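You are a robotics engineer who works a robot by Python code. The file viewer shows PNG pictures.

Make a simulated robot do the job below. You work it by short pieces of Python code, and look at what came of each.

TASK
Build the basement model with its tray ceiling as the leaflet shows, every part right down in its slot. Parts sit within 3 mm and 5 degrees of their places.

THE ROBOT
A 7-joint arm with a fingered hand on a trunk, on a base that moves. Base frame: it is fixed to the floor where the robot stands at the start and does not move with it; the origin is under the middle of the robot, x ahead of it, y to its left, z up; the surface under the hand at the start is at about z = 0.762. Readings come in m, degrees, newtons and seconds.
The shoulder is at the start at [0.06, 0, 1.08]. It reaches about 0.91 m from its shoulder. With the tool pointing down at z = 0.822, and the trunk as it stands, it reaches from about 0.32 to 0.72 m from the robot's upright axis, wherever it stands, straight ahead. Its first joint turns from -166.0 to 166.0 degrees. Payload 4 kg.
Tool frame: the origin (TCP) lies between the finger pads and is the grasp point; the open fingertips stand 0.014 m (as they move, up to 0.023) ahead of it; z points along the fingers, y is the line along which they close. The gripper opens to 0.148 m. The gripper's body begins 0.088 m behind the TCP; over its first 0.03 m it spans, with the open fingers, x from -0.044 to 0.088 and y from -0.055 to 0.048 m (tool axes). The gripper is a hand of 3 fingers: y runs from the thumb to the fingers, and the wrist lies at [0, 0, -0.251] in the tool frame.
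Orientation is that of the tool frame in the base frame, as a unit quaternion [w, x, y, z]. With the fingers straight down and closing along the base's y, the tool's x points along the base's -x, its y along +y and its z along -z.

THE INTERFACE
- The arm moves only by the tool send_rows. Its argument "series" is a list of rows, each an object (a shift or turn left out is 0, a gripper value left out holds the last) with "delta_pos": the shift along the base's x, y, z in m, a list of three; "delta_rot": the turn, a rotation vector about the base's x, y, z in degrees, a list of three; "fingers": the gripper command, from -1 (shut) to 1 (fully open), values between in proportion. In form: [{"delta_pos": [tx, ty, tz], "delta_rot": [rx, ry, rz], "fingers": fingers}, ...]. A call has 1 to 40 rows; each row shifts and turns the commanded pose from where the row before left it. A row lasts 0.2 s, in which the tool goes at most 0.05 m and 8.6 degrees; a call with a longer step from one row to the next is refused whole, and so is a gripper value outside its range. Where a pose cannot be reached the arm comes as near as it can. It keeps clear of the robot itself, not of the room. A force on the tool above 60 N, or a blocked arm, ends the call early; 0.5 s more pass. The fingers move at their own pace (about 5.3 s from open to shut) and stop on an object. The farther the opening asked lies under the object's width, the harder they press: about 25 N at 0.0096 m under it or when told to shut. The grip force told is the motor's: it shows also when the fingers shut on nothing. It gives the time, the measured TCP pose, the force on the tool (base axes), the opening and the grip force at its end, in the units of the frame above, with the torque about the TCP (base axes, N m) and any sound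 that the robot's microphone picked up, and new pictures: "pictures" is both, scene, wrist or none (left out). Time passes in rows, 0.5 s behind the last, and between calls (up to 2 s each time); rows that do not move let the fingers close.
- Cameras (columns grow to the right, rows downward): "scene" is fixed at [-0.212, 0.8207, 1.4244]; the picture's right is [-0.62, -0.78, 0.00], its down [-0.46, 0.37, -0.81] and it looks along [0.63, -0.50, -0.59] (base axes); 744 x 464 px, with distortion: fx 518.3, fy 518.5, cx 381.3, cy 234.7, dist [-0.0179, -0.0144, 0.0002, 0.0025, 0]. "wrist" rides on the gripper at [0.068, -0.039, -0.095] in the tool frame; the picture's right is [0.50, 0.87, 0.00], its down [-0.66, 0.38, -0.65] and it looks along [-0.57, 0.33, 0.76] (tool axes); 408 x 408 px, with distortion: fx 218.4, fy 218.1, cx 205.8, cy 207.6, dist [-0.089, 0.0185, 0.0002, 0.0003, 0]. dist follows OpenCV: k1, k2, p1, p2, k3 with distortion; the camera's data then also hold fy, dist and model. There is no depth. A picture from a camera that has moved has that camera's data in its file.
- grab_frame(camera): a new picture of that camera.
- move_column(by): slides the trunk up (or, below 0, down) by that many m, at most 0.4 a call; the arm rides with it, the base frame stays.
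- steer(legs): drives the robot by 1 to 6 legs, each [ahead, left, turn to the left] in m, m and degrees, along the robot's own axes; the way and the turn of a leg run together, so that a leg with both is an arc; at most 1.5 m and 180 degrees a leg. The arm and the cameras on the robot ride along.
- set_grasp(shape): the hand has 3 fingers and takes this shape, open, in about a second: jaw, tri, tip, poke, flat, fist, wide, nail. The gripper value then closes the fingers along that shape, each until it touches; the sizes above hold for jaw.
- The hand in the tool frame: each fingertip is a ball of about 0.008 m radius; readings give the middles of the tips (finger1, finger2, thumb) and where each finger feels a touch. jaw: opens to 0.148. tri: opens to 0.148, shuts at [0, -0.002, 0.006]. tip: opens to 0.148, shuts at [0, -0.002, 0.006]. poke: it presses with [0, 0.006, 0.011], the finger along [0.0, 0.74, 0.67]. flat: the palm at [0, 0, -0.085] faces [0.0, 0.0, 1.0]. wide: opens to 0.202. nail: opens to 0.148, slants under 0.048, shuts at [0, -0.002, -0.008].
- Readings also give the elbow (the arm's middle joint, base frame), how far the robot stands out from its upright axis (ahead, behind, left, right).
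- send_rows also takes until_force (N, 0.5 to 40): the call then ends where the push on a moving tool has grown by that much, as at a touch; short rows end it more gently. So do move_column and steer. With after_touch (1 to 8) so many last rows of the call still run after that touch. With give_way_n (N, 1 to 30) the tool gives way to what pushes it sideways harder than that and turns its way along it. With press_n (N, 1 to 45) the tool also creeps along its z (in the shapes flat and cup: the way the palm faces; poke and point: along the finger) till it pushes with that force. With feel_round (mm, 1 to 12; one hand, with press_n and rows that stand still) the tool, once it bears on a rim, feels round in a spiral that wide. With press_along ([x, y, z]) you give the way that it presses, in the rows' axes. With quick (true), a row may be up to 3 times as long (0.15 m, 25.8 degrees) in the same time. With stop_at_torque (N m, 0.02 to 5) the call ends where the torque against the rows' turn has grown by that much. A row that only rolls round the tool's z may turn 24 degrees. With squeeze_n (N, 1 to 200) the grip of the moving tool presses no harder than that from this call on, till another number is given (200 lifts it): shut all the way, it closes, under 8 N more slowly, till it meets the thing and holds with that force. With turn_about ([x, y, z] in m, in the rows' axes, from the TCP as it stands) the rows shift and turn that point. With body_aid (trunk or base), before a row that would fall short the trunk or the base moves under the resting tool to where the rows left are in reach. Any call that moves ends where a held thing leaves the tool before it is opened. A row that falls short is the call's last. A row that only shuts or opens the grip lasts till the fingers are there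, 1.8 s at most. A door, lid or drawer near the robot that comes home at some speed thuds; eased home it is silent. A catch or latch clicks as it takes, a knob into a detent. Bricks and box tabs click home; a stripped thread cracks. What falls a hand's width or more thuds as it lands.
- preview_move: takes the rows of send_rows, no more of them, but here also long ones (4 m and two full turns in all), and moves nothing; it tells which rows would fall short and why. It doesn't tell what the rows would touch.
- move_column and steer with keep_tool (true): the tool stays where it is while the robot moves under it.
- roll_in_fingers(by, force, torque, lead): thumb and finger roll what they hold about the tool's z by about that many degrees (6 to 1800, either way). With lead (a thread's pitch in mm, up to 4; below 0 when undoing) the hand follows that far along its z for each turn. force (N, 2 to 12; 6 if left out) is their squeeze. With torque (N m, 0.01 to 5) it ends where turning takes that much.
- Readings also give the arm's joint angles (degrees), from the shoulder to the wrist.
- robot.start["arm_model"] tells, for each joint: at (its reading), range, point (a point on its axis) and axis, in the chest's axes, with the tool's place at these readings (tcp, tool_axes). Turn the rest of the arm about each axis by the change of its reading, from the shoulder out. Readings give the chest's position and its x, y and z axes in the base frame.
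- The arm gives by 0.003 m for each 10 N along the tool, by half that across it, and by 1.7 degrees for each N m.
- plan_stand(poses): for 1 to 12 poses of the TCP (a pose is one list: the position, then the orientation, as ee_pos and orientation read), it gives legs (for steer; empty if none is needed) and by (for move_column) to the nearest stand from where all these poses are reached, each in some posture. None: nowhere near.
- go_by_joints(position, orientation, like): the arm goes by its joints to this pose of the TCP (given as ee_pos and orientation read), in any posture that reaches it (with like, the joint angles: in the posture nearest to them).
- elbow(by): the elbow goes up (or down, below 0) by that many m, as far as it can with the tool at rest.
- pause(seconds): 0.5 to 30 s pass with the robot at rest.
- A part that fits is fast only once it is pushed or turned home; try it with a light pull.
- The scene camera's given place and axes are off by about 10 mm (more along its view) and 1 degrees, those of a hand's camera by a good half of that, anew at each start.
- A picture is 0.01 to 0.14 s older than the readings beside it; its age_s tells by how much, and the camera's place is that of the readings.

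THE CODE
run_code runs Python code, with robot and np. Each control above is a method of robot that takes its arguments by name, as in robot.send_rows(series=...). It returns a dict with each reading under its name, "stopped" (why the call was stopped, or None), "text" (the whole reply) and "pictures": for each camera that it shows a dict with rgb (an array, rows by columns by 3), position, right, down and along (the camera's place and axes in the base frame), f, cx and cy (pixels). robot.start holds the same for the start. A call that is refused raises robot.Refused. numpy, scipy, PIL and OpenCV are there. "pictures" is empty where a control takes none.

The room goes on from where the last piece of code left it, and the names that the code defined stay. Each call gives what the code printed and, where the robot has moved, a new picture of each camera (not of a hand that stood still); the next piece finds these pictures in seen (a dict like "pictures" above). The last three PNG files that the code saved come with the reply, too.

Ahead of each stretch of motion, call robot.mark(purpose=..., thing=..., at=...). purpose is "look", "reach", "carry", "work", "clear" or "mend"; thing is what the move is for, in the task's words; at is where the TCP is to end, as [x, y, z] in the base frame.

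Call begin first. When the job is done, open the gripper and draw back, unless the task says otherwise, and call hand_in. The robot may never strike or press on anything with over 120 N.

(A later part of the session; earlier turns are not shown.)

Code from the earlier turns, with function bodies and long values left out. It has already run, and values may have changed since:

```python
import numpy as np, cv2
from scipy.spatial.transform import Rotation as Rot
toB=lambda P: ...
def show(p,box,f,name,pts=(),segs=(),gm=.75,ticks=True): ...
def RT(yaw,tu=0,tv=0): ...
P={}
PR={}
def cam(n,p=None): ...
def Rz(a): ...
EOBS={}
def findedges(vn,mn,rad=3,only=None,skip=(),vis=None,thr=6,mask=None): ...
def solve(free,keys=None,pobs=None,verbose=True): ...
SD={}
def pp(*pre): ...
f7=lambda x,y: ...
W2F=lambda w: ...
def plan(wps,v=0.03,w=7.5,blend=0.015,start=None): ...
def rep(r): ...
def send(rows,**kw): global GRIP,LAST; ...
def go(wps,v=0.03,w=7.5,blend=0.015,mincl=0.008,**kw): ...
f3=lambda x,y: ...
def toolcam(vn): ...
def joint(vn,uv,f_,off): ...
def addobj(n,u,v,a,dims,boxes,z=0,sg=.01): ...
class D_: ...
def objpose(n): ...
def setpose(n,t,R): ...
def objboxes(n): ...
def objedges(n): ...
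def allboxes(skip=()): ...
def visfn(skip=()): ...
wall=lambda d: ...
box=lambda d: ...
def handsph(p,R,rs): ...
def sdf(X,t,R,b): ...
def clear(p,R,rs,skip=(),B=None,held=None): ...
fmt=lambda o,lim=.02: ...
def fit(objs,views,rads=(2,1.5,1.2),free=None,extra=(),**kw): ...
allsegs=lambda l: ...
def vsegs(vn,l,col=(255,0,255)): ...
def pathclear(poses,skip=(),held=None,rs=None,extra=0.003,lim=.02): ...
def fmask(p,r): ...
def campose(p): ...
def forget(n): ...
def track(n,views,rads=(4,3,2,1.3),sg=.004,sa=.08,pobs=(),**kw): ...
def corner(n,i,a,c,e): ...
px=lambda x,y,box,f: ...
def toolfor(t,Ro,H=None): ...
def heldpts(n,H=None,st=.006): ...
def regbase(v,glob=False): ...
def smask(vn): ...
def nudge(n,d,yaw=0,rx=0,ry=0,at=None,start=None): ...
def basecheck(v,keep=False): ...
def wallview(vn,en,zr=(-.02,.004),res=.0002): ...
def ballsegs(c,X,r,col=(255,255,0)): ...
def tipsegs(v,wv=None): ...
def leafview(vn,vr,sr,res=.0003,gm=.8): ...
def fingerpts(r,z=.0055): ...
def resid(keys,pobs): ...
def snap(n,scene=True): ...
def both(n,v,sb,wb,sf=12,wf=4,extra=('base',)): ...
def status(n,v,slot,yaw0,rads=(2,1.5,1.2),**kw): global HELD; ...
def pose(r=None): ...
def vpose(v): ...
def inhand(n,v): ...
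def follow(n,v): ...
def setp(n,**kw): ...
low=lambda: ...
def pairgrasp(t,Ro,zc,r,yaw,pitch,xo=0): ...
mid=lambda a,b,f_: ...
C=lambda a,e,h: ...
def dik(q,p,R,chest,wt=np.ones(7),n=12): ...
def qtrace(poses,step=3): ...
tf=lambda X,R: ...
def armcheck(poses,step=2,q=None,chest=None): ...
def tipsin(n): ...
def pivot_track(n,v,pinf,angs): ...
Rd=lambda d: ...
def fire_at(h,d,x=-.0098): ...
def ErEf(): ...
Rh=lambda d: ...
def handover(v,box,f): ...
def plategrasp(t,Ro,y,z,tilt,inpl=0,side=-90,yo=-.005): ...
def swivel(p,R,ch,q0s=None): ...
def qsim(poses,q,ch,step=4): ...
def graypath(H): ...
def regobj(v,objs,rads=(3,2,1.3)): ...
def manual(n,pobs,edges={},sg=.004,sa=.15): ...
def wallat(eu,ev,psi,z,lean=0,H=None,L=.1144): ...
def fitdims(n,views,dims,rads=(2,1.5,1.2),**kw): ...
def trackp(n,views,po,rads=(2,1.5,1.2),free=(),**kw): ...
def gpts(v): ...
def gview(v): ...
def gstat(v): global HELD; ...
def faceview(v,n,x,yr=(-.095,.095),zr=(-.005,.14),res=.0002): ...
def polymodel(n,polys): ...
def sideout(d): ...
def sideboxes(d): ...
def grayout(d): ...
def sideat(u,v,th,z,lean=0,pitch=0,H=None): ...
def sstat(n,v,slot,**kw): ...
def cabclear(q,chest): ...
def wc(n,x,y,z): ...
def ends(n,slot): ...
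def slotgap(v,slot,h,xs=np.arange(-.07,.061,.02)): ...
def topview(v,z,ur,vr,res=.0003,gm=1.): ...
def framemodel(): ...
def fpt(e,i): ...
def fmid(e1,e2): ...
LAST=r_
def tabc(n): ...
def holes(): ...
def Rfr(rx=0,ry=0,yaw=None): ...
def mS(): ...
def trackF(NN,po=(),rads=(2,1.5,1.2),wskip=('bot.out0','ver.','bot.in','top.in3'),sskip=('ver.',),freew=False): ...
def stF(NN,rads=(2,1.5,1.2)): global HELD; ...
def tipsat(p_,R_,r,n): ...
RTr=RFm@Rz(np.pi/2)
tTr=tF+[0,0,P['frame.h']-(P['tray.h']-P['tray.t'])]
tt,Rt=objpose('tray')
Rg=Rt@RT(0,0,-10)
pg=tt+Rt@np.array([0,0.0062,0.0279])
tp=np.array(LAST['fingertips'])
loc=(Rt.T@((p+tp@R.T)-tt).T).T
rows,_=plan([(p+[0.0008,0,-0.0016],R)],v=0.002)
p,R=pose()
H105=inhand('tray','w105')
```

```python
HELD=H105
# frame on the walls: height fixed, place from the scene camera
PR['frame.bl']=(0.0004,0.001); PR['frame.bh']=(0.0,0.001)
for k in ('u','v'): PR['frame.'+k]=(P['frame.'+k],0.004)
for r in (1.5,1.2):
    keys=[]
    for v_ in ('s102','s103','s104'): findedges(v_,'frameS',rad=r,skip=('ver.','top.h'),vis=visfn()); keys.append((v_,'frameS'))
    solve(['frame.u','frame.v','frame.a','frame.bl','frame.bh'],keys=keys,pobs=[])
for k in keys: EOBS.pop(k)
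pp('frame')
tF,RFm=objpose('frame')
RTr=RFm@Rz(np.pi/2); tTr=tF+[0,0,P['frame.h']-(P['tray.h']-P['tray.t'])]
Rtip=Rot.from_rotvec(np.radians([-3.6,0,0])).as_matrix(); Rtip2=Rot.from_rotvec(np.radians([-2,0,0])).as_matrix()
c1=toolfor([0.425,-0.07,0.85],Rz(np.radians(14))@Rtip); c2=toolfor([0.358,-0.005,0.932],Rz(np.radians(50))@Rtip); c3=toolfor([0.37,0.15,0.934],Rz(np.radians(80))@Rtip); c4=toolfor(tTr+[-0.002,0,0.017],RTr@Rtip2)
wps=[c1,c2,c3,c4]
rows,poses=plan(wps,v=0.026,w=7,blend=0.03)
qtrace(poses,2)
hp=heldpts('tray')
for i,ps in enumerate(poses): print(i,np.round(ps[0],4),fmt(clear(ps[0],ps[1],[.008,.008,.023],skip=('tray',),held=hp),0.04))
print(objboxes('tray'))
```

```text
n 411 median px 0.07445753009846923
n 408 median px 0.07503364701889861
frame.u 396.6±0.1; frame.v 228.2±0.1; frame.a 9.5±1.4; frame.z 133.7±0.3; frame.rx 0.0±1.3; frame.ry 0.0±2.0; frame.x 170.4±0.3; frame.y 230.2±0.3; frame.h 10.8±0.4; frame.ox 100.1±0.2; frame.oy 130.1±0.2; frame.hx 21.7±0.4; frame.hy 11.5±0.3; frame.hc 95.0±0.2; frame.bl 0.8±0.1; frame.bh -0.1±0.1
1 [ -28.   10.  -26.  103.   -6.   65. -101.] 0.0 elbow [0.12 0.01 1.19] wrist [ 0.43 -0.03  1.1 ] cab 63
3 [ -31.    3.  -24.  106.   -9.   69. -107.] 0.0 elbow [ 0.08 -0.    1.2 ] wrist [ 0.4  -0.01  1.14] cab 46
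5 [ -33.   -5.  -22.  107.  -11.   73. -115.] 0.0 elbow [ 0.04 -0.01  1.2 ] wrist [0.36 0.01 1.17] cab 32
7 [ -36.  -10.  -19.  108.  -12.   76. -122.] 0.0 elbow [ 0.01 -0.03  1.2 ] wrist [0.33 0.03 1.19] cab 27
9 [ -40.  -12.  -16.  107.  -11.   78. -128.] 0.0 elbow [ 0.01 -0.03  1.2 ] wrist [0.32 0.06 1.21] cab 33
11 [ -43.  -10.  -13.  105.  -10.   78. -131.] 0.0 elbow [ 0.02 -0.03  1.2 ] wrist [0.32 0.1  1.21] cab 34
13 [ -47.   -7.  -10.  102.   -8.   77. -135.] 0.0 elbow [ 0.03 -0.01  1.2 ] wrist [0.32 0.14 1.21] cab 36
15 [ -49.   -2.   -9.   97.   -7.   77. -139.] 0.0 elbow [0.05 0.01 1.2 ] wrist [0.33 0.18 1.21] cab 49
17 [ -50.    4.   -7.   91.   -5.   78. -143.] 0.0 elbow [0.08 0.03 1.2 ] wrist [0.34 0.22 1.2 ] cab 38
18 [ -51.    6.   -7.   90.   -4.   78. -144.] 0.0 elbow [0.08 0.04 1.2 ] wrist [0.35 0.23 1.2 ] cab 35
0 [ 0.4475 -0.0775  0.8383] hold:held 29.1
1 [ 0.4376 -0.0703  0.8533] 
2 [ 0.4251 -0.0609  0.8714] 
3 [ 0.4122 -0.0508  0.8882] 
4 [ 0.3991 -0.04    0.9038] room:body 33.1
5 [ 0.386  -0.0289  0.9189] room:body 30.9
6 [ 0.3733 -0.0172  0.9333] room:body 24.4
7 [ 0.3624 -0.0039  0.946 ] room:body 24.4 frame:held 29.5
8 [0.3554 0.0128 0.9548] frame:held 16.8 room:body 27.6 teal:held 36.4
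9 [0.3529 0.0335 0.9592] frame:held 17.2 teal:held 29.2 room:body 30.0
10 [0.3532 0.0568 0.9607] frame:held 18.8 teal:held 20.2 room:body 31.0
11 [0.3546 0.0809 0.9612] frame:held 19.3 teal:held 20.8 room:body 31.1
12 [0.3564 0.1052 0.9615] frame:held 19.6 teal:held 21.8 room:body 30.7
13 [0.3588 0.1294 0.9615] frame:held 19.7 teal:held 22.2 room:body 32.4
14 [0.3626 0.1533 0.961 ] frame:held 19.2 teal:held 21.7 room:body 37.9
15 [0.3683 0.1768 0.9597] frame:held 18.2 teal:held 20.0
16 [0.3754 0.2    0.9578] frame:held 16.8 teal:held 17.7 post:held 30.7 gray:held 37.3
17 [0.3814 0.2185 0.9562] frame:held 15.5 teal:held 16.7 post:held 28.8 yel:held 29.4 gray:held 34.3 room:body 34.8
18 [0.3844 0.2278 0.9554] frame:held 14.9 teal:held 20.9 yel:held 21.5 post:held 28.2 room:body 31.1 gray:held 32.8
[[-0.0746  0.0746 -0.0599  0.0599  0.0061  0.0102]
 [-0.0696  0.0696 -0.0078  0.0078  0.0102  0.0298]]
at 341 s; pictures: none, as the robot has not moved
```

```python
robot.mark(purpose='carry',thing='tray',at=toB(toolfor(tTr,RTr)[0]).tolist())
go(wps,v=0.026,w=7,blend=0.03)
def trackT(NN,po=(),rads=(2,1.5,1.2),wskip=(),sskip=(),uses=True,wobjs=('frame',)):
    n='tray'; forget(n)
    ks=[n+'.'+k for k in ('u','v','z','a','rx','ry')]
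    for k in ks: PR[k]=(P[k],0.004 if k[-1] in 'uvz' else 0.08)
    fr=['w'+NN+'.'+k for k in ('tx','ty','tz','rx','ry','rz')]
    for r in rads:
        vf=visfn(); keys=[('w'+NN,n)]
        findedges('w'+NN,n,rad=r,skip=wskip,vis=vf)
        if uses: findedges('s'+NN,n,rad=min(r,1.5),skip=sskip,vis=vf); keys.append(('s'+NN,n))
        for o in wobjs:
            findedges('w'+NN,o,rad=min(r,2),vis=vf); keys.append(('w'+NN,o))
        solve(ks+fr,keys=keys,pobs=list(po),verbose=(r==rads[-1]))
    for k in keys: EOBS.pop(k,None)
    t_,R_=objpose(n)
    print(n,'pos',np.round(t_*1000,1),'sd',np.round([SD[k]*(1000 if i<3 else 57.3) for i,k in enumerate(ks)],2))
    print('ERR mm',np.round((t_-tTr)*1000,2),'rotvec deg (desk)',np.round(np.degrees(Rot.from_matrix(R_@RTr.T).as_rotvec()),2)); pp('w'+NN)
def stT(NN,rads=(3,2,1.5,1.2),**kw):
    global HELD
    snap('w'+NN); snap('s'+NN); follow('tray','w'+NN)
    trackT(NN,rads=rads,**kw)
    HELD=inhand('tray','w'+NN); tipsin('tray')
    both(['tray'],NN,(320,150,500,275),(0,0,408,330),sf=5,wf=2,extra=('frame',))
stT('106',rads=(5,4,3,2,1.5,1.2))
```

```text
rows 19 cabinet mm [69 54 37 26 30 34 34 41 45 34] min 26 ik err 0.0 q [ -51.    6.   -7.   90.   -4.   78. -144.]
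t 345.5 stop: None | pos [382.7 228.1 956.5] yaw 90.0 zaxis [ 0.1526 -0.0022 -0.9883] F [-1.2  0.2 -1.1] T [-0.02  0.04 -0.03] w 0.0143 grip 13.8
   tips [[6.0, 4.2, 5.3], [-5.1, 4.6, 5.5], [-0.1, -22.6, 5.6]] q [-48.6, 4.9, -4.5, 90.5, -4.9, 77.5, -143.1] chest z 0.8654 cab 39
    ['touch: [-, -, [-0.0005, -0.0168, 0.0044]]', "joints allow a turn about the tool's z of: [310.0, -30.0]"]
n 257 median px 0.18624619794898006
tray pos [395.6 228.3 927.4] sd [0.11 0.13 0.14 0.1  0.14 0.11]
ERR mm [-0.91  0.1  17.42] rotvec deg (desk) [-0.17 -2.74  0.04]
w106.tx -0.7±0.2; w106.rx 1.0±1.1; w106.ty 0.2±0.2; w106.ry 1.5±1.1; w106.tz -0.5±0.1; w106.rz 0.3±1.2
in hand [ 0.2 -7.5 30.3]
tips in part [[-5.7, 14.3, 23.6], [5.4, 14.5, 23.4], [0.2, -12.5, 26.1]]
at 345 s; pictures: scene, wrist, a.png
```

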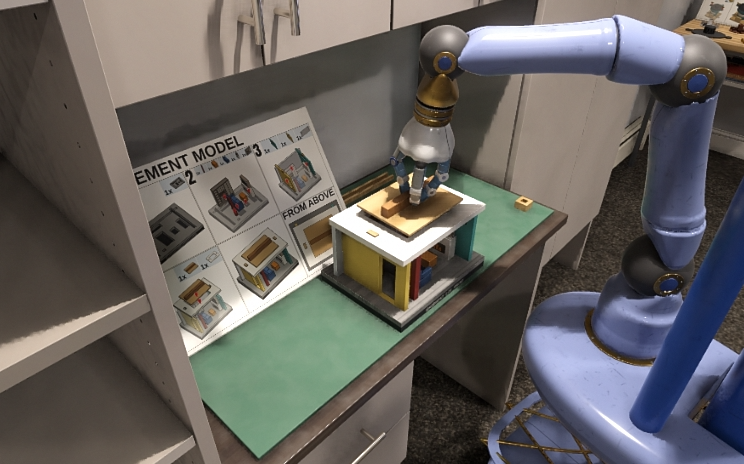

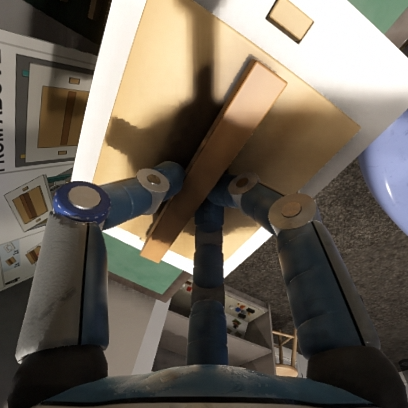

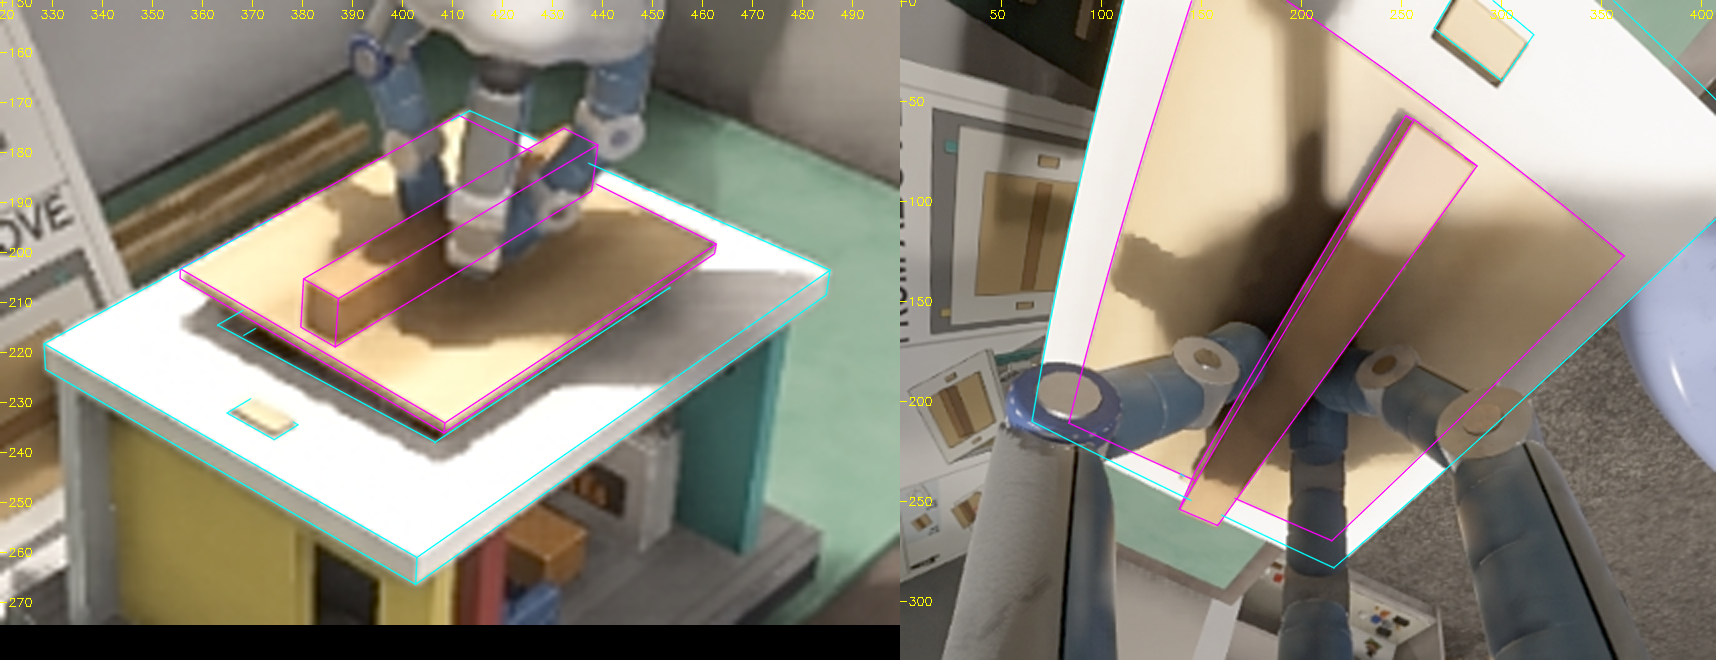

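```python
tg=toolfor(tTr+[0,0,0.009],Rot.from_rotvec(np.radians([0,-0.4,0])).as_matrix()@RTr)
go([tg],v=0.004,w=1.2)
stT('107')
```

```text
rows 5 cabinet mm [35 29 26] min 26 ik err 0.0 q [ -48.    7.   -5.   89.   -3.   79. -145.]
t 346.8 stop: None | pos [385.3 226.4 948.5] yaw 89.9 zaxis [ 0.1093  0.005  -0.994 ] F [-0.4  0.4 -1.2] T [ 0.01 -0.01  0.  ] w 0.0143 grip 13.9
   tips [[6.0, 4.2, 5.3], [-5.1, 4.6, 5.5], [-0.1, -22.6, 5.6]] q [-47.5, 6.4, -4.9, 89.8, -2.9, 78.5, -144.8] chest z 0.8654 cab 28
    ['touch: [-, -, [-0.0001, -0.0178, 0.0045]]', "joints allow a turn about the tool's z of: [320.0, -30.0]"]
n 258 median px 0.19770635628413236
tray pos [396.4 227.4 918.2] sd [0.11 0.13 0.14 0.09 0.14 0.11]
ERR mm [-0.17 -0.79  8.26] rotvec deg (desk) [ 0.25 -0.11 -0.06]
w107.tx -0.9±0.2; w107.rx 3.5±1.1; w107.ty -0.6±0.2; w107.ry 0.0±1.1; w107.tz 0.6±0.1; w107.rz 1.1±1.1
in hand [-0.1 -7.4 31.3]
tips in part [[-6.0, 14.3, 24.6], [5.1, 14.6, 24.4], [-0.1, -12.4, 27.2]]
at 347 s; pictures: scene, wrist, a.png
```

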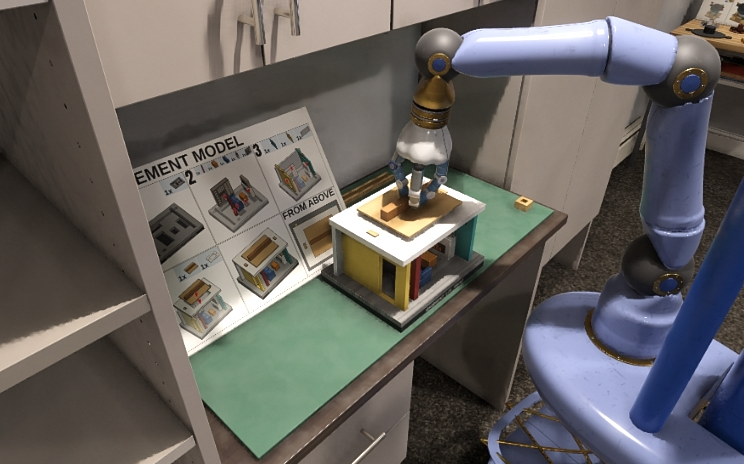

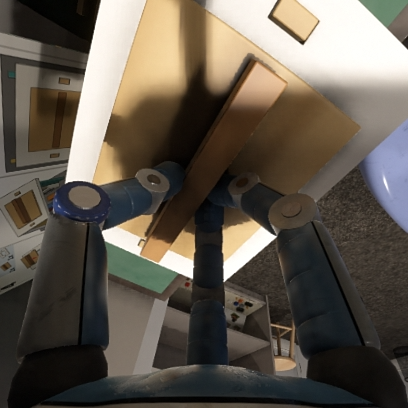

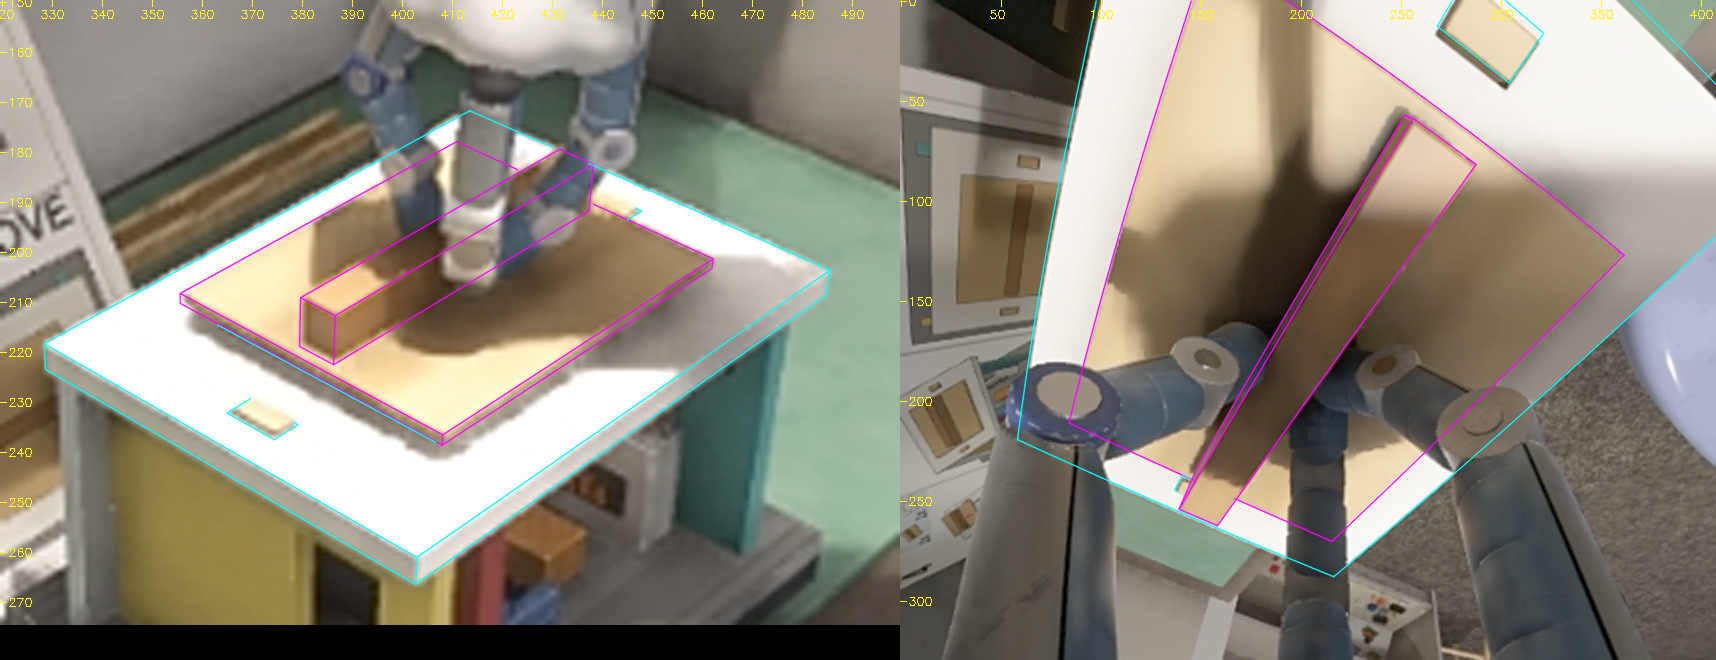

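```python
a1=nudge('tray',[0.15,0.6,-0.8])
a2=(a1[0]+[0,0,-0.0088],a1[1])
go([a1,a2],v=0.002,w=0.5,blend=0.0005,until_force=4)
stT('108',rads=(4,3,2,1.5,1.2))
```

```text
rows 7 cabinet mm [25 26 28 29] min 26 ik err 0.0 q [ -47.    7.   -5.   91.   -3.   77. -145.]
t 348.6 stop: stopped in row 6: the force on the tool changed by as much as was asked; the commanded pose now lies on the row's line, as far along as the tool got | pos [384.3 226.7 942.3] yaw 89.9 zaxis [ 0.1106  0.0035 -0.9939] F [ 0.3 -0.  -1.8] T [ 0.01 -0.    0.01] w 0.0143 grip 14.1
   tips [[6.0, 4.2, 5.3], [-5.1, 4.6, 5.5], [-0.1, -22.6, 5.6]] q [-47.5, 6.5, -4.7, 90.5, -2.9, 77.6, -144.6] chest z 0.8654 cab 30
    ['touch: [-, -, [0.0002, -0.0175, 0.0053]]', "joints allow a turn about the tool's z of: [320.0, -30.0]", "stopped in row 6: the force on the tool changed by as much as was asked; the commanded pose now lies on the row's line, as far along as the tool got"]
n 287 median px 0.147978130229127
tray pos [396.9 227.1 913.1] sd [0.1  0.11 0.13 0.09 0.13 0.1 ]
ERR mm [ 0.34 -1.08  3.12] rotvec deg (desk) [-0.45 -0.5   0.06]
w108.tx 0.1±0.2; w108.rx 1.3±1.1; w108.ty -0.5±0.2; w108.ry 0.6±1.1; w108.tz -0.9±0.1; w108.rz -0.1±1.1
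in hand [ 0.9 -7.8 30.4]
tips in part [[-5.2, 14.5, 23.8], [5.9, 14.8, 23.6], [0.6, -12.2, 26.2]]
at 349 s; pictures: scene, wrist, a.png
```

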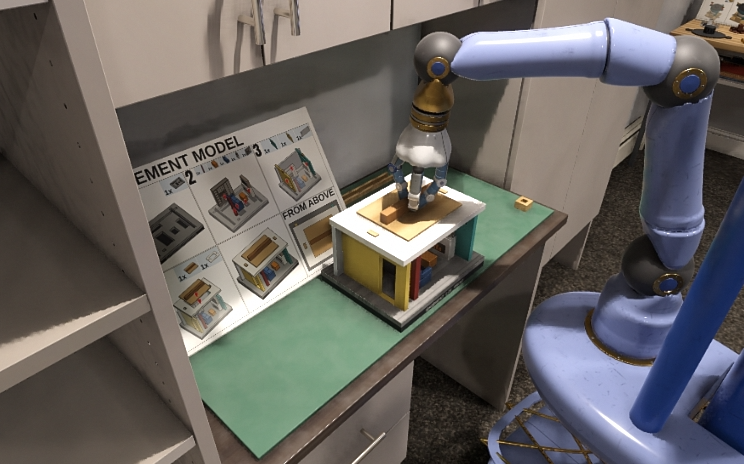

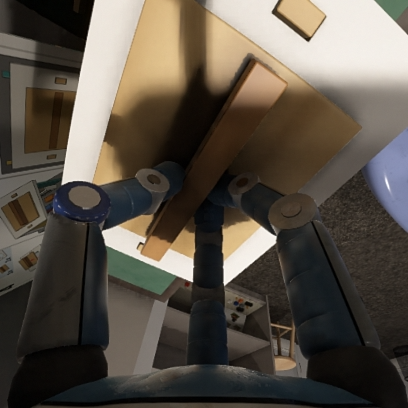

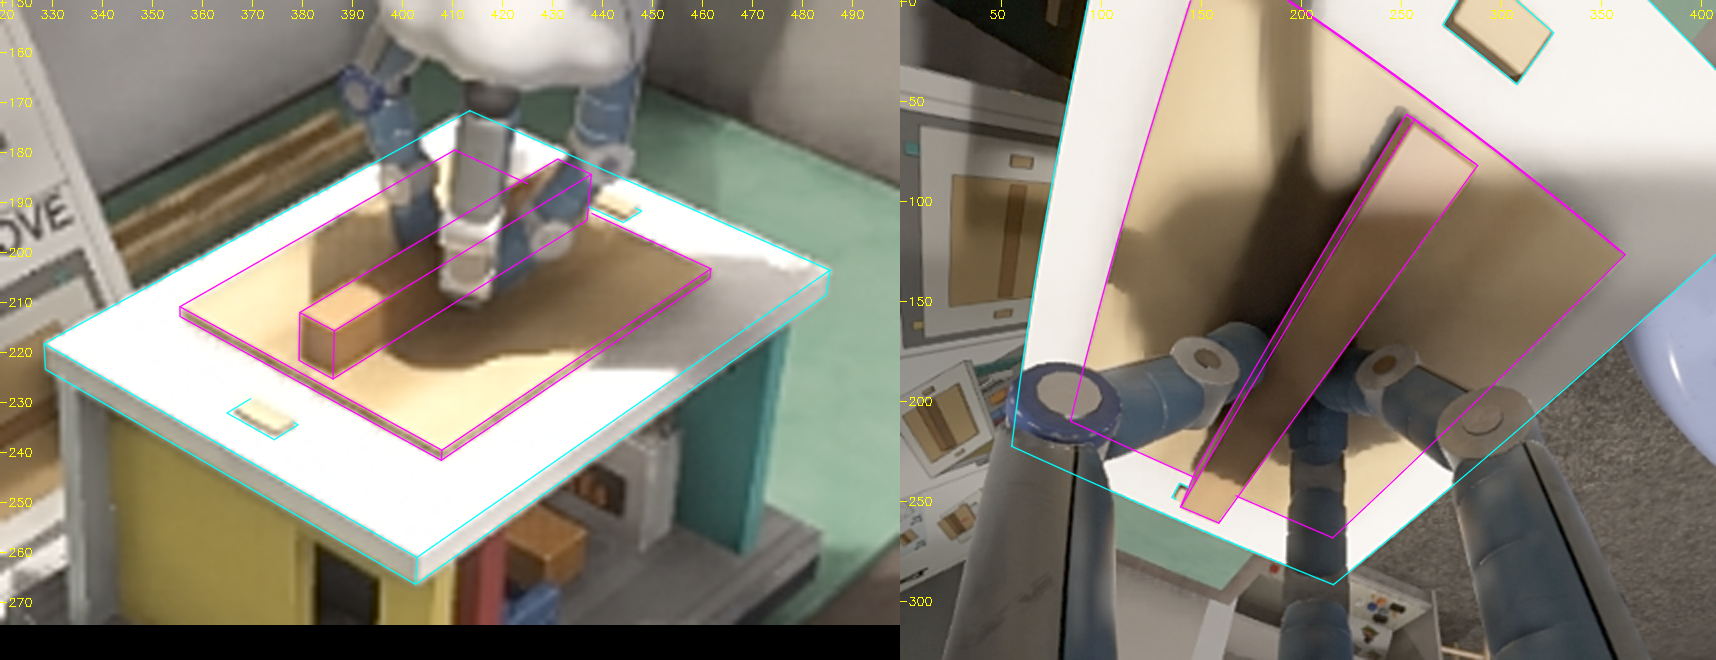

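```python
a2=nudge('tray',[0,0.4,-3.2])
robot.mark(purpose='work',thing='tray',at=toB(a2[0]).tolist())
rows,_=plan([a2],v=0.0015)
send(rows+[{},{}])
stT('109')
```

```text
t 350.0 stop: None | pos [384.5 227.1 941. ] yaw 89.8 zaxis [ 0.1094  0.0049 -0.994 ] F [-0.  -0.1  2.4] T [ 0.01 -0.    0.  ] w 0.0143 grip 14.1
   tips [[6.0, 4.2, 5.3], [-5.1, 4.6, 5.5], [-0.1, -22.6, 5.6]] q [-47.5, 6.6, -4.7, 90.9, -2.9, 77.2, -144.6] chest z 0.8654 cab 30
    ['mean force: [0.65, -0.03, 1.84]', 'touch: [-, -, [-0.0002, -0.0176, 0.0045]]', "joints allow a turn about the tool's z of: [320.0, -30.0]"]
n 259 median px 0.17568800874225005
tray pos [396.9 228.1 910.9] sd [0.11 0.13 0.13 0.1  0.13 0.1 ]
ERR mm [ 0.32 -0.04  0.94] rotvec deg (desk) [0.4  0.21 0.08]
w109.tx -0.2±0.2; w109.rx 3.7±1.1; w109.ty -0.8±0.2; w109.ry 0.3±1.1; w109.tz 1.2±0.1; w109.rz 0.0±1.1
in hand [ 0.5 -7.6 31.6]
tips in part [[-5.3, 14.7, 24.8], [5.8, 15.0, 24.5], [0.5, -12.0, 27.5]]
at 350 s; pictures: scene, wrist, a.png
```

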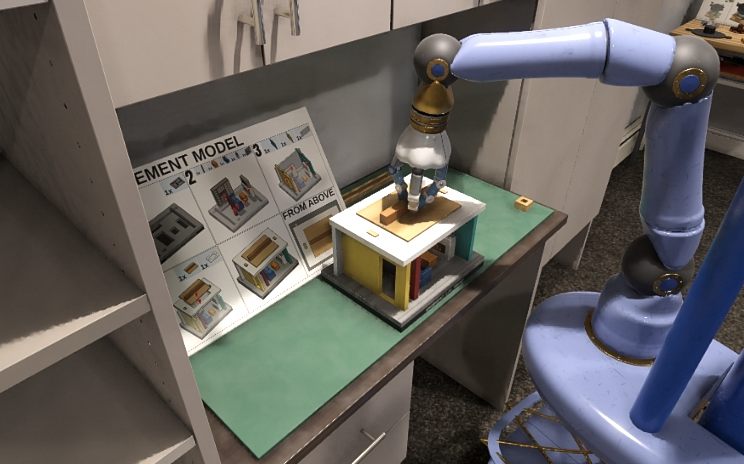

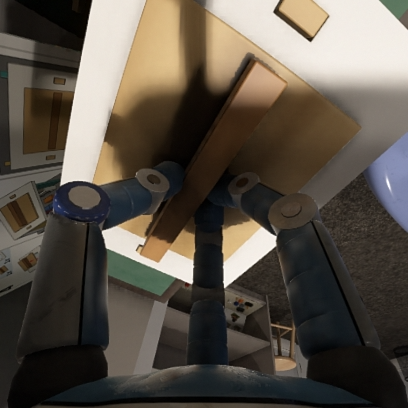

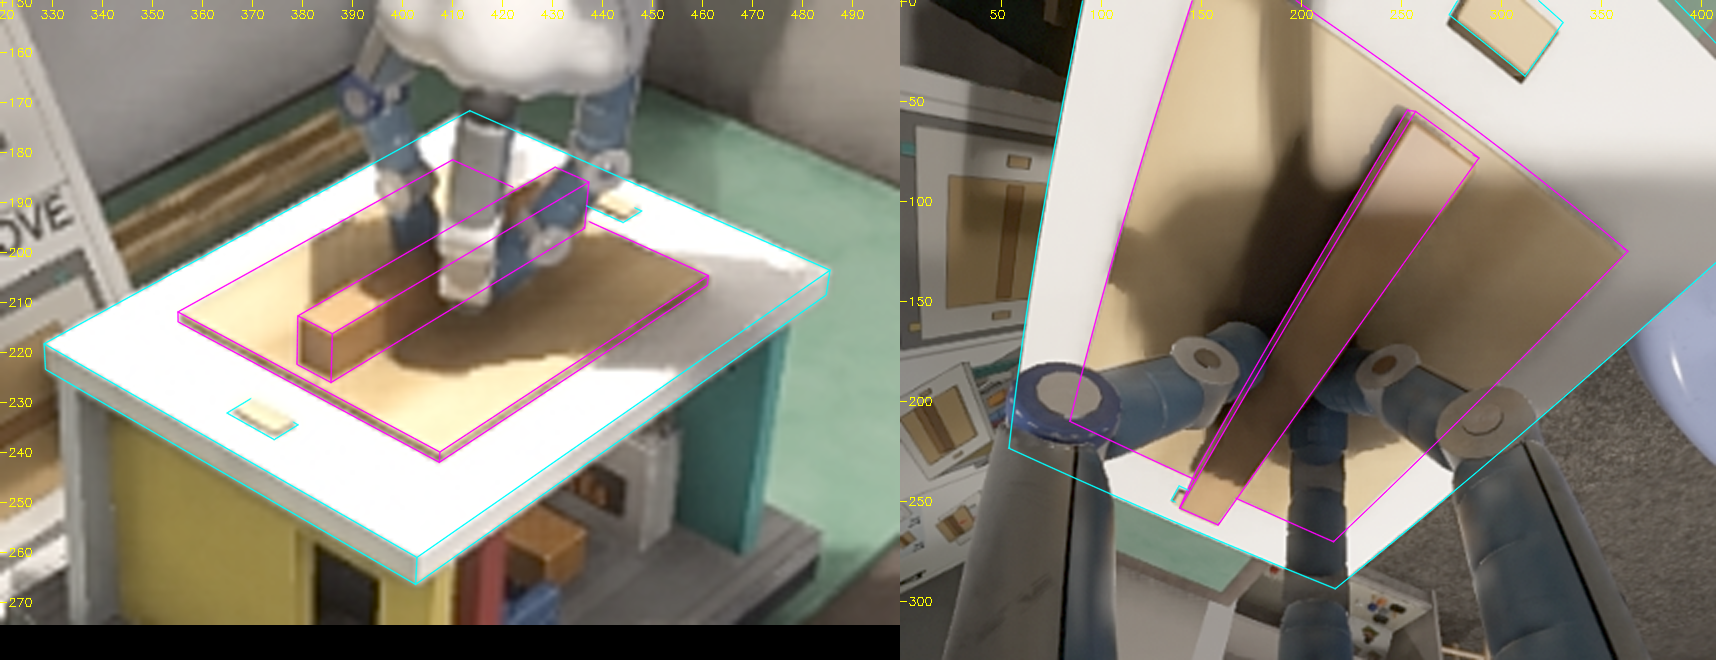

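```python
p,R=pose()
robot.mark(purpose='clear',thing='tray',at=toB(p).tolist())
send([{'fingers':W2F(0.052)}])
snap('w110'); snap('s110')
trackT('110',rads=(3,2,1.5,1.2)); tipsin('tray')
show(cam('s110'),(320,155,500,275),9,'a.png',gm=1.0)
show(cam('w110'),(0,0,408,330),3,'b.png',segs=vsegs('w110',['tray'])+vsegs('w110',['frame','teal','yel'],col=(0,255,255)),gm=0.8)
```

```text
t 352.2 stop: None | pos [385.4 226.9 939.8] yaw 89.9 zaxis [ 0.1106  0.0035 -0.9939] F [1.3 0.3 0.9] T [-0.04  0.03  0.  ] w 0.0527 grip 0.1
   tips [[29.2, 17.1, 6.4], [-30.1, 16.9, 6.6], [0.6, -33.6, 5.8]] q [-47.5, 6.6, -4.7, 91.1, -2.9, 77.0, -144.6] chest z 0.8654 cab 31
    ['mean force: [0.09, 0.14, 0.86]', 'touch: [[0.0259, 0.0211, 0.0147], -, -]', "joints allow a turn about the tool's z of: [320.0, -30.0]"]
n 275 median px 0.2023235254463871
tray pos [396.6 228.4 910.8] sd [0.11 0.14 0.13 0.1  0.13 0.11]
ERR mm [0.04 0.2  0.88] rotvec deg (desk) [ 0.27  0.08 -0.06]
w110.tx -0.7±0.2; w110.rx 1.6±1.1; w110.ty -0.6±0.2; w110.ry 0.5±1.1; w110.tz 0.5±0.1; w110.rz 0.8±1.2
tips in part [[-29.3, 27.1, 20.7], [30.0, 26.5, 20.5], [-1.1, -23.4, 26.9]]
at 352 s; pictures: scene, wrist, a.png, b.png
```

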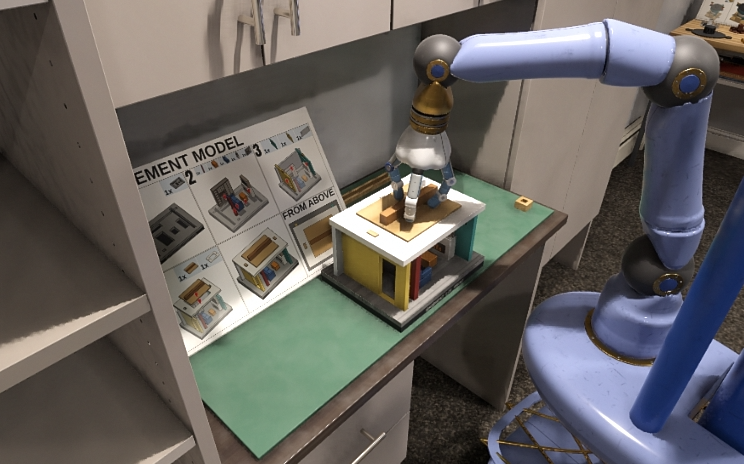

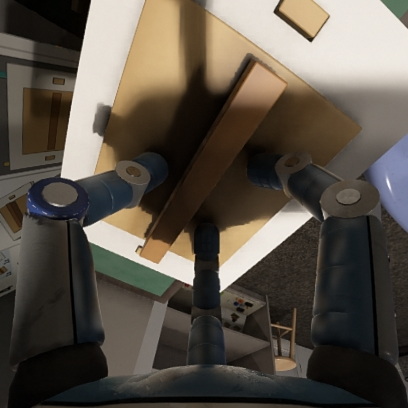

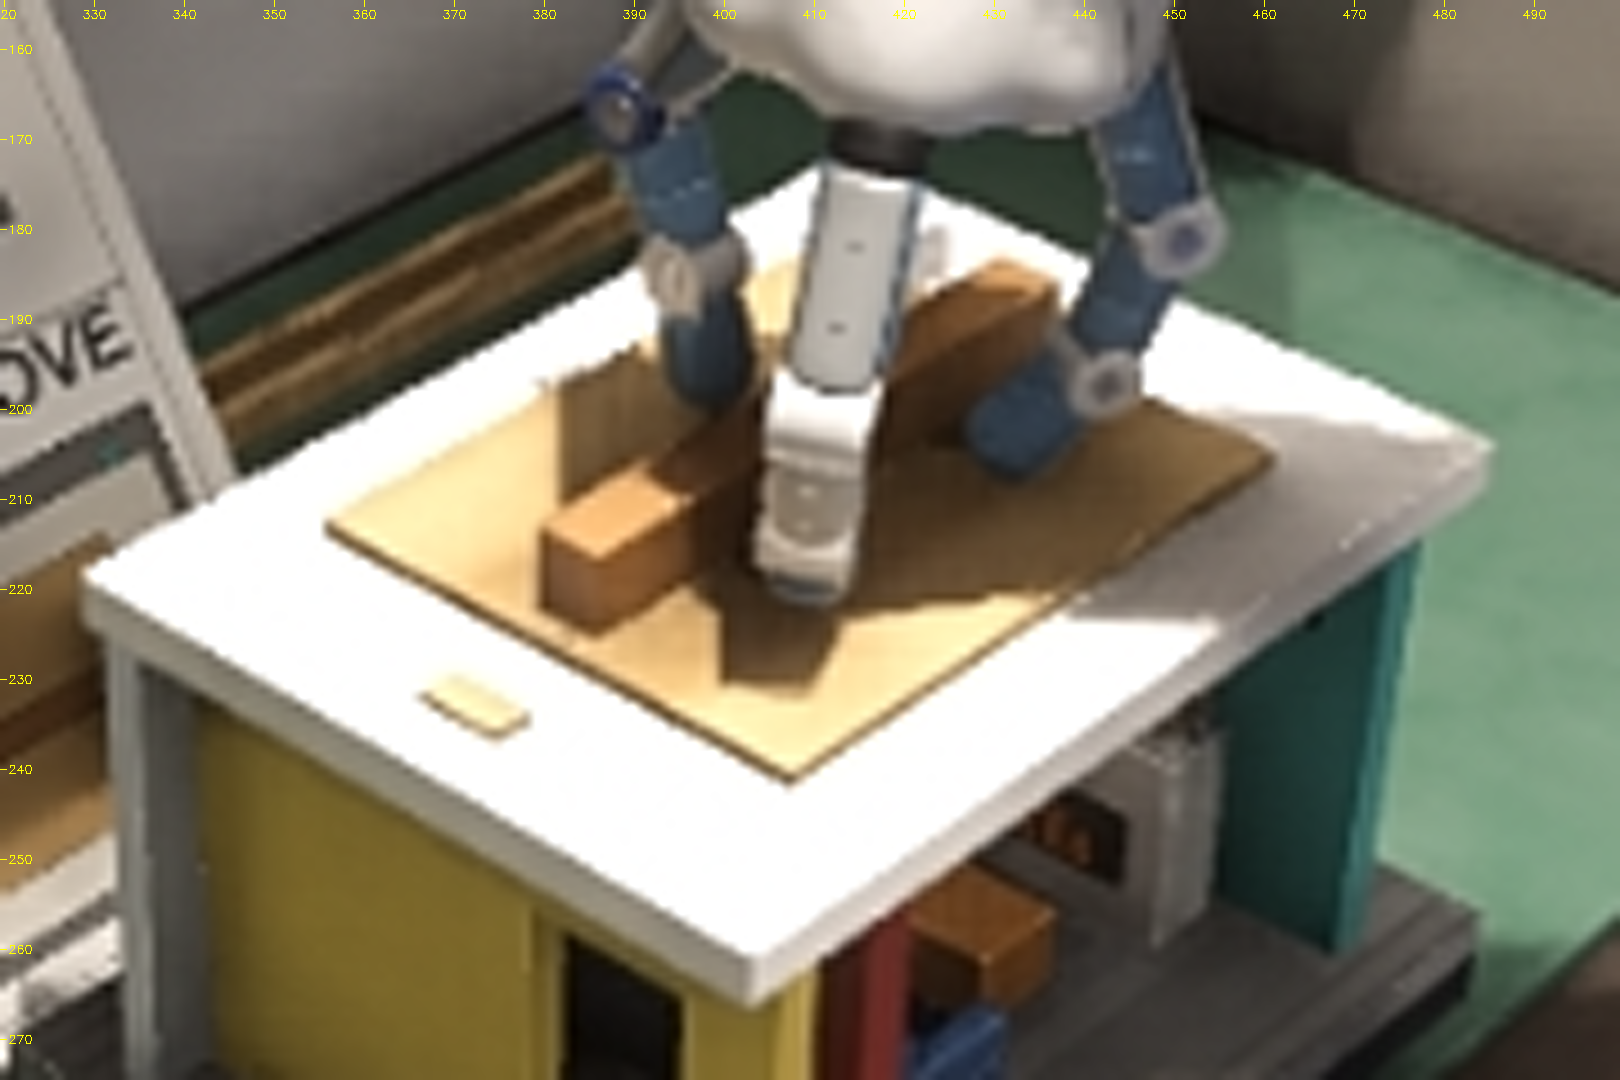

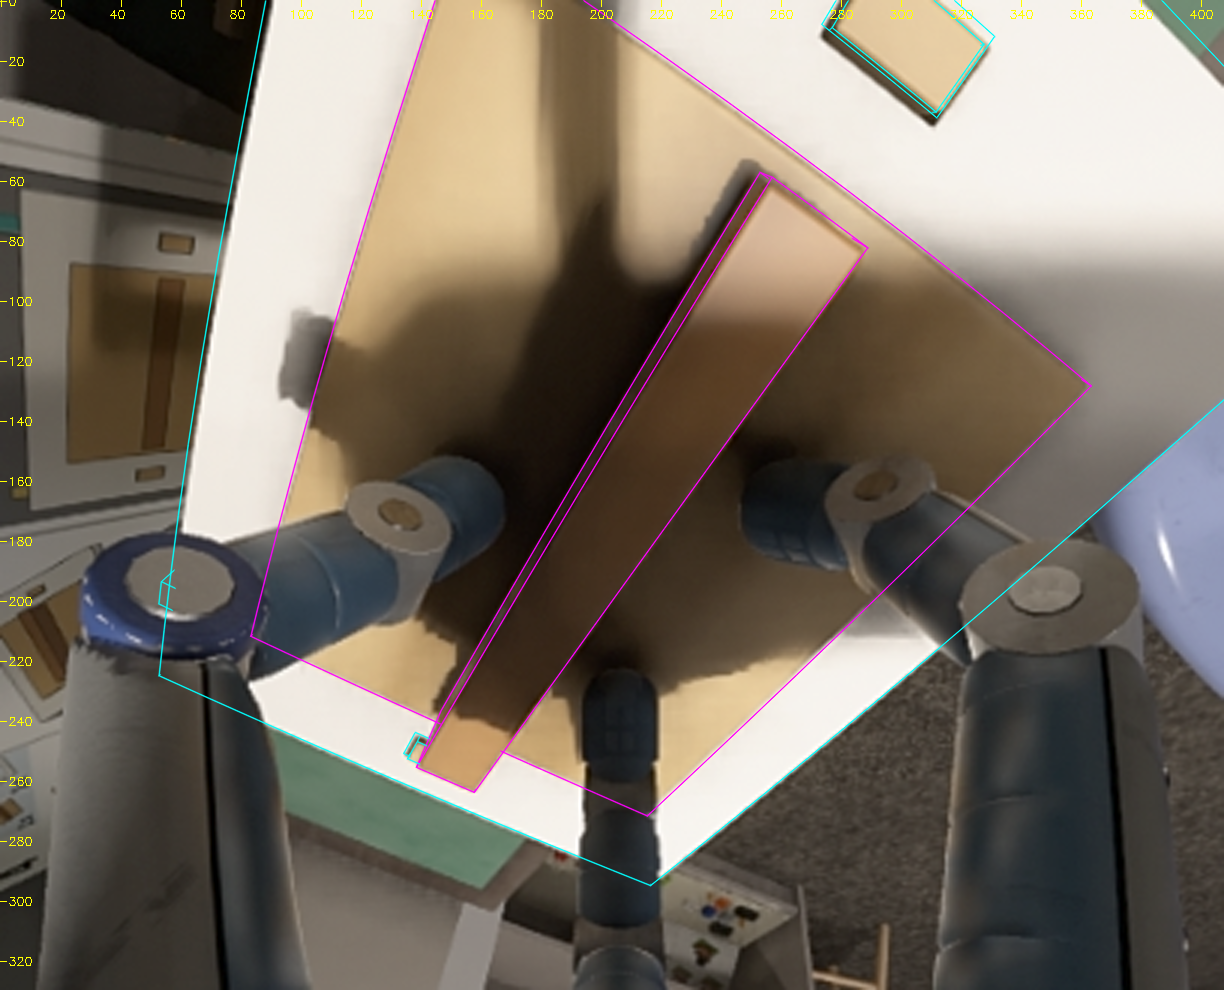

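```python
p,R=pose()
def tiltu(R,d): return Rot.from_rotvec(np.radians([0,-d,0])).as_matrix()@R
wps=[(p+[-0.001,0,0.028],tiltu(R,3)),(np.array([0.285,0.22,1.0]),tiltu(R,7))]
rows,poses=plan(wps,v=0.022,w=3,blend=0.01)
qtrace(poses,1)
for i,ps in enumerate(poses): print(i,np.round(ps[0],4),fmt(clear(ps[0],ps[1],[.034]*3),0.06))
pathclear(poses,rs=[.034]*3)
print(robot.preview_move(series=rows)['text'])
```

```text
0 [ -48.    6.   -5.   90.   -3.   78. -144.] 0.0 elbow [0.09 0.04 1.2 ] wrist [0.36 0.23 1.2 ] cab 30
1 [ -48.    5.   -4.   89.   -4.   78. -144.] 0.0 elbow [0.08 0.04 1.2 ] wrist [0.35 0.23 1.21] cab 35
2 [ -49.    3.   -4.   90.   -5.   79. -142.] 0.0 elbow [0.07 0.03 1.2 ] wrist [0.33 0.23 1.22] cab 50
3 [ -50.    0.   -3.   92.   -6.   79. -140.] 0.0 elbow [0.06 0.02 1.2 ] wrist [0.31 0.22 1.22] cab 69
4 [ -51.   -2.   -2.   94.   -7.   79. -138.] 0.0 elbow [0.05 0.01 1.2 ] wrist [0.29 0.22 1.23] cab 89
5 [ -52.   -5.   -1.   96.   -8.   80. -136.] 0.0 elbow [ 0.04 -0.    1.2 ] wrist [0.27 0.22 1.23] cab 109
6 [ -53.   -7.    1.   98.   -9.   81. -134.] 0.0 elbow [ 0.02 -0.01  1.2 ] wrist [0.25 0.22 1.24] cab 127
7 [ -53.   -9.    2.   99.   -9.   81. -132.] 0.0 elbow [ 0.02 -0.02  1.2 ] wrist [0.24 0.22 1.24] cab 139
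8 [ -54.  -10.    2.  100.   -9.   82. -131.] 0.0 elbow [ 0.01 -0.02  1.2 ] wrist [0.23 0.22 1.24] cab 146
0 [0.3857 0.2279 0.9469] tray:th 7.4 frame:f1 23.5 room:body 25.8 fire:th 49.5 post:f2 49.7 gray:th 52.7 teal:f1 56.0 tv:f1 56.1 yel:f2 56.6
1 [0.3838 0.2278 0.9603] tray:th 14.7 room:body 31.5 frame:f1 32.9 post:f2 57.7
2 [0.3734 0.227  0.9709] tray:th 21.8 frame:f1 38.7 room:body 46.7
3 [0.3569 0.2257 0.9768] tray:th 27.9 frame:f1 43.2
4 [0.3398 0.2243 0.9824] tray:th 36.3 frame:f1 48.5
5 [0.3226 0.223  0.9879] tray:th 49.3 frame:f1 54.0
6 [0.3055 0.2216 0.9934] 
7 [0.2918 0.2205 0.9978] 
8 [0.285 0.22  1.   ] 
clear: tray:f1@0 4.1
every row is in reach
fingertips at the last pose, as now bent (base frame): [[0.239, 0.226, 0.989], [0.231, 0.285, 0.989], [0.284, 0.262, 1.001]]
at 352 s; pictures: scene, wrist
```

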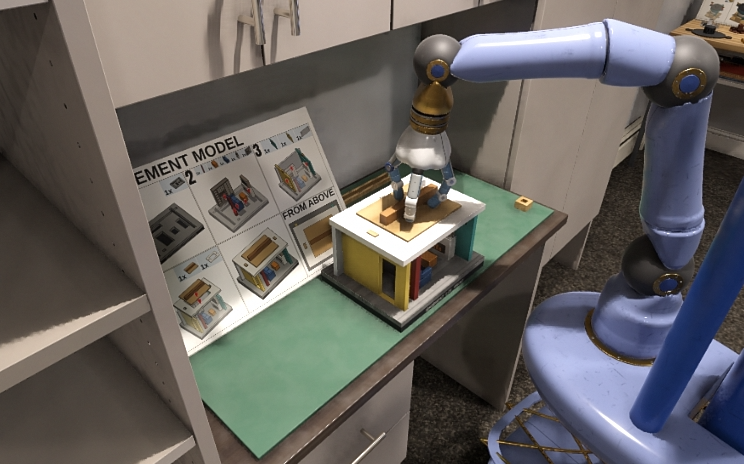

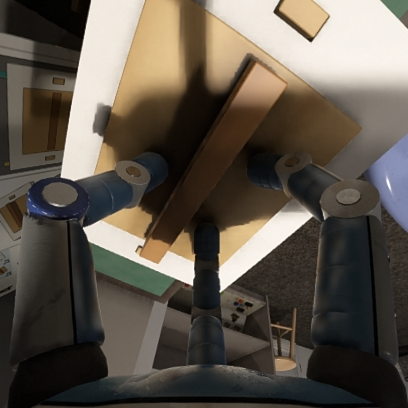

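```python
wps=[(p+[-0.001,0,0.028],tiltu(R,3),0.052),(np.array([0.27,0.22,1.005]),tiltu(R,7),0.08)]
robot.mark(purpose='clear',thing='tray',at=toB(wps[-1][0]).tolist())
go(wps,v=0.022,w=3,blend=0.01)
snap('w111'); snap('s111')
basecheck('s111')
trackT('111',rads=(3,2,1.5,1.2))
show(cam('s111'),(305,150,505,335),7,'a.png',gm=0.8)
show(cam('s111'),(305,150,505,335),7,'b.png',segs=vsegs('s111',['tray','frame','yel','teal','gray','post','tv','sofa','table','fire']),gm=0.7)
show(cam('w111'),(0,0,408,408),3,'c.png',segs=vsegs('w111',['tray'])+vsegs('w111',['frame','teal','yel','post','sofa','table'],col=(0,255,255)),gm=0.8)
```

```text
rows 9 cabinet mm [ 29  54  98 137 158] min 30 ik err 0.0 q [ -54.  -12.    3.  100.   -9.   83. -130.]
t 354.5 stop: None | pos [ 268.8  220.3 1003. ] yaw 89.8 zaxis [ 0.2321 -0.004  -0.9727] F [-0.5 -0.3 -0.4] T [ 0.02  0.02 -0.03] w 0.0793 grip 0.0
   tips [[41.8, 24.1, 6.3], [-40.8, 24.2, 5.4], [0.0, -47.9, 5.5]] q [-53.6, -12.1, 4.5, 100.5, -9.6, 83.1, -129.3] chest z 0.8654 cab 161
    ["joints allow a turn about the tool's z of: [320.0, -40.0]"]
base shift mm,mm,mrad [0.23 0.02 1.08]
n 275 median px 0.15811298482019515
tray pos [396.8 227.9 911. ] sd [0.17 0.19 0.17 0.11 0.13 0.11]
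ERR mm [ 0.21 -0.25  1.03] rotvec deg (desk) [0.31 0.26 0.21]
w111.tx -0.1±0.2; w111.rx 3.7±1.1; w111.ty -1.0±0.3; w111.ry -2.5±1.0; w111.tz -1.2±0.3; w111.rz -0.1±1.1
at 354 s; pictures: scene, wrist, a.png, b.png, c.png
```

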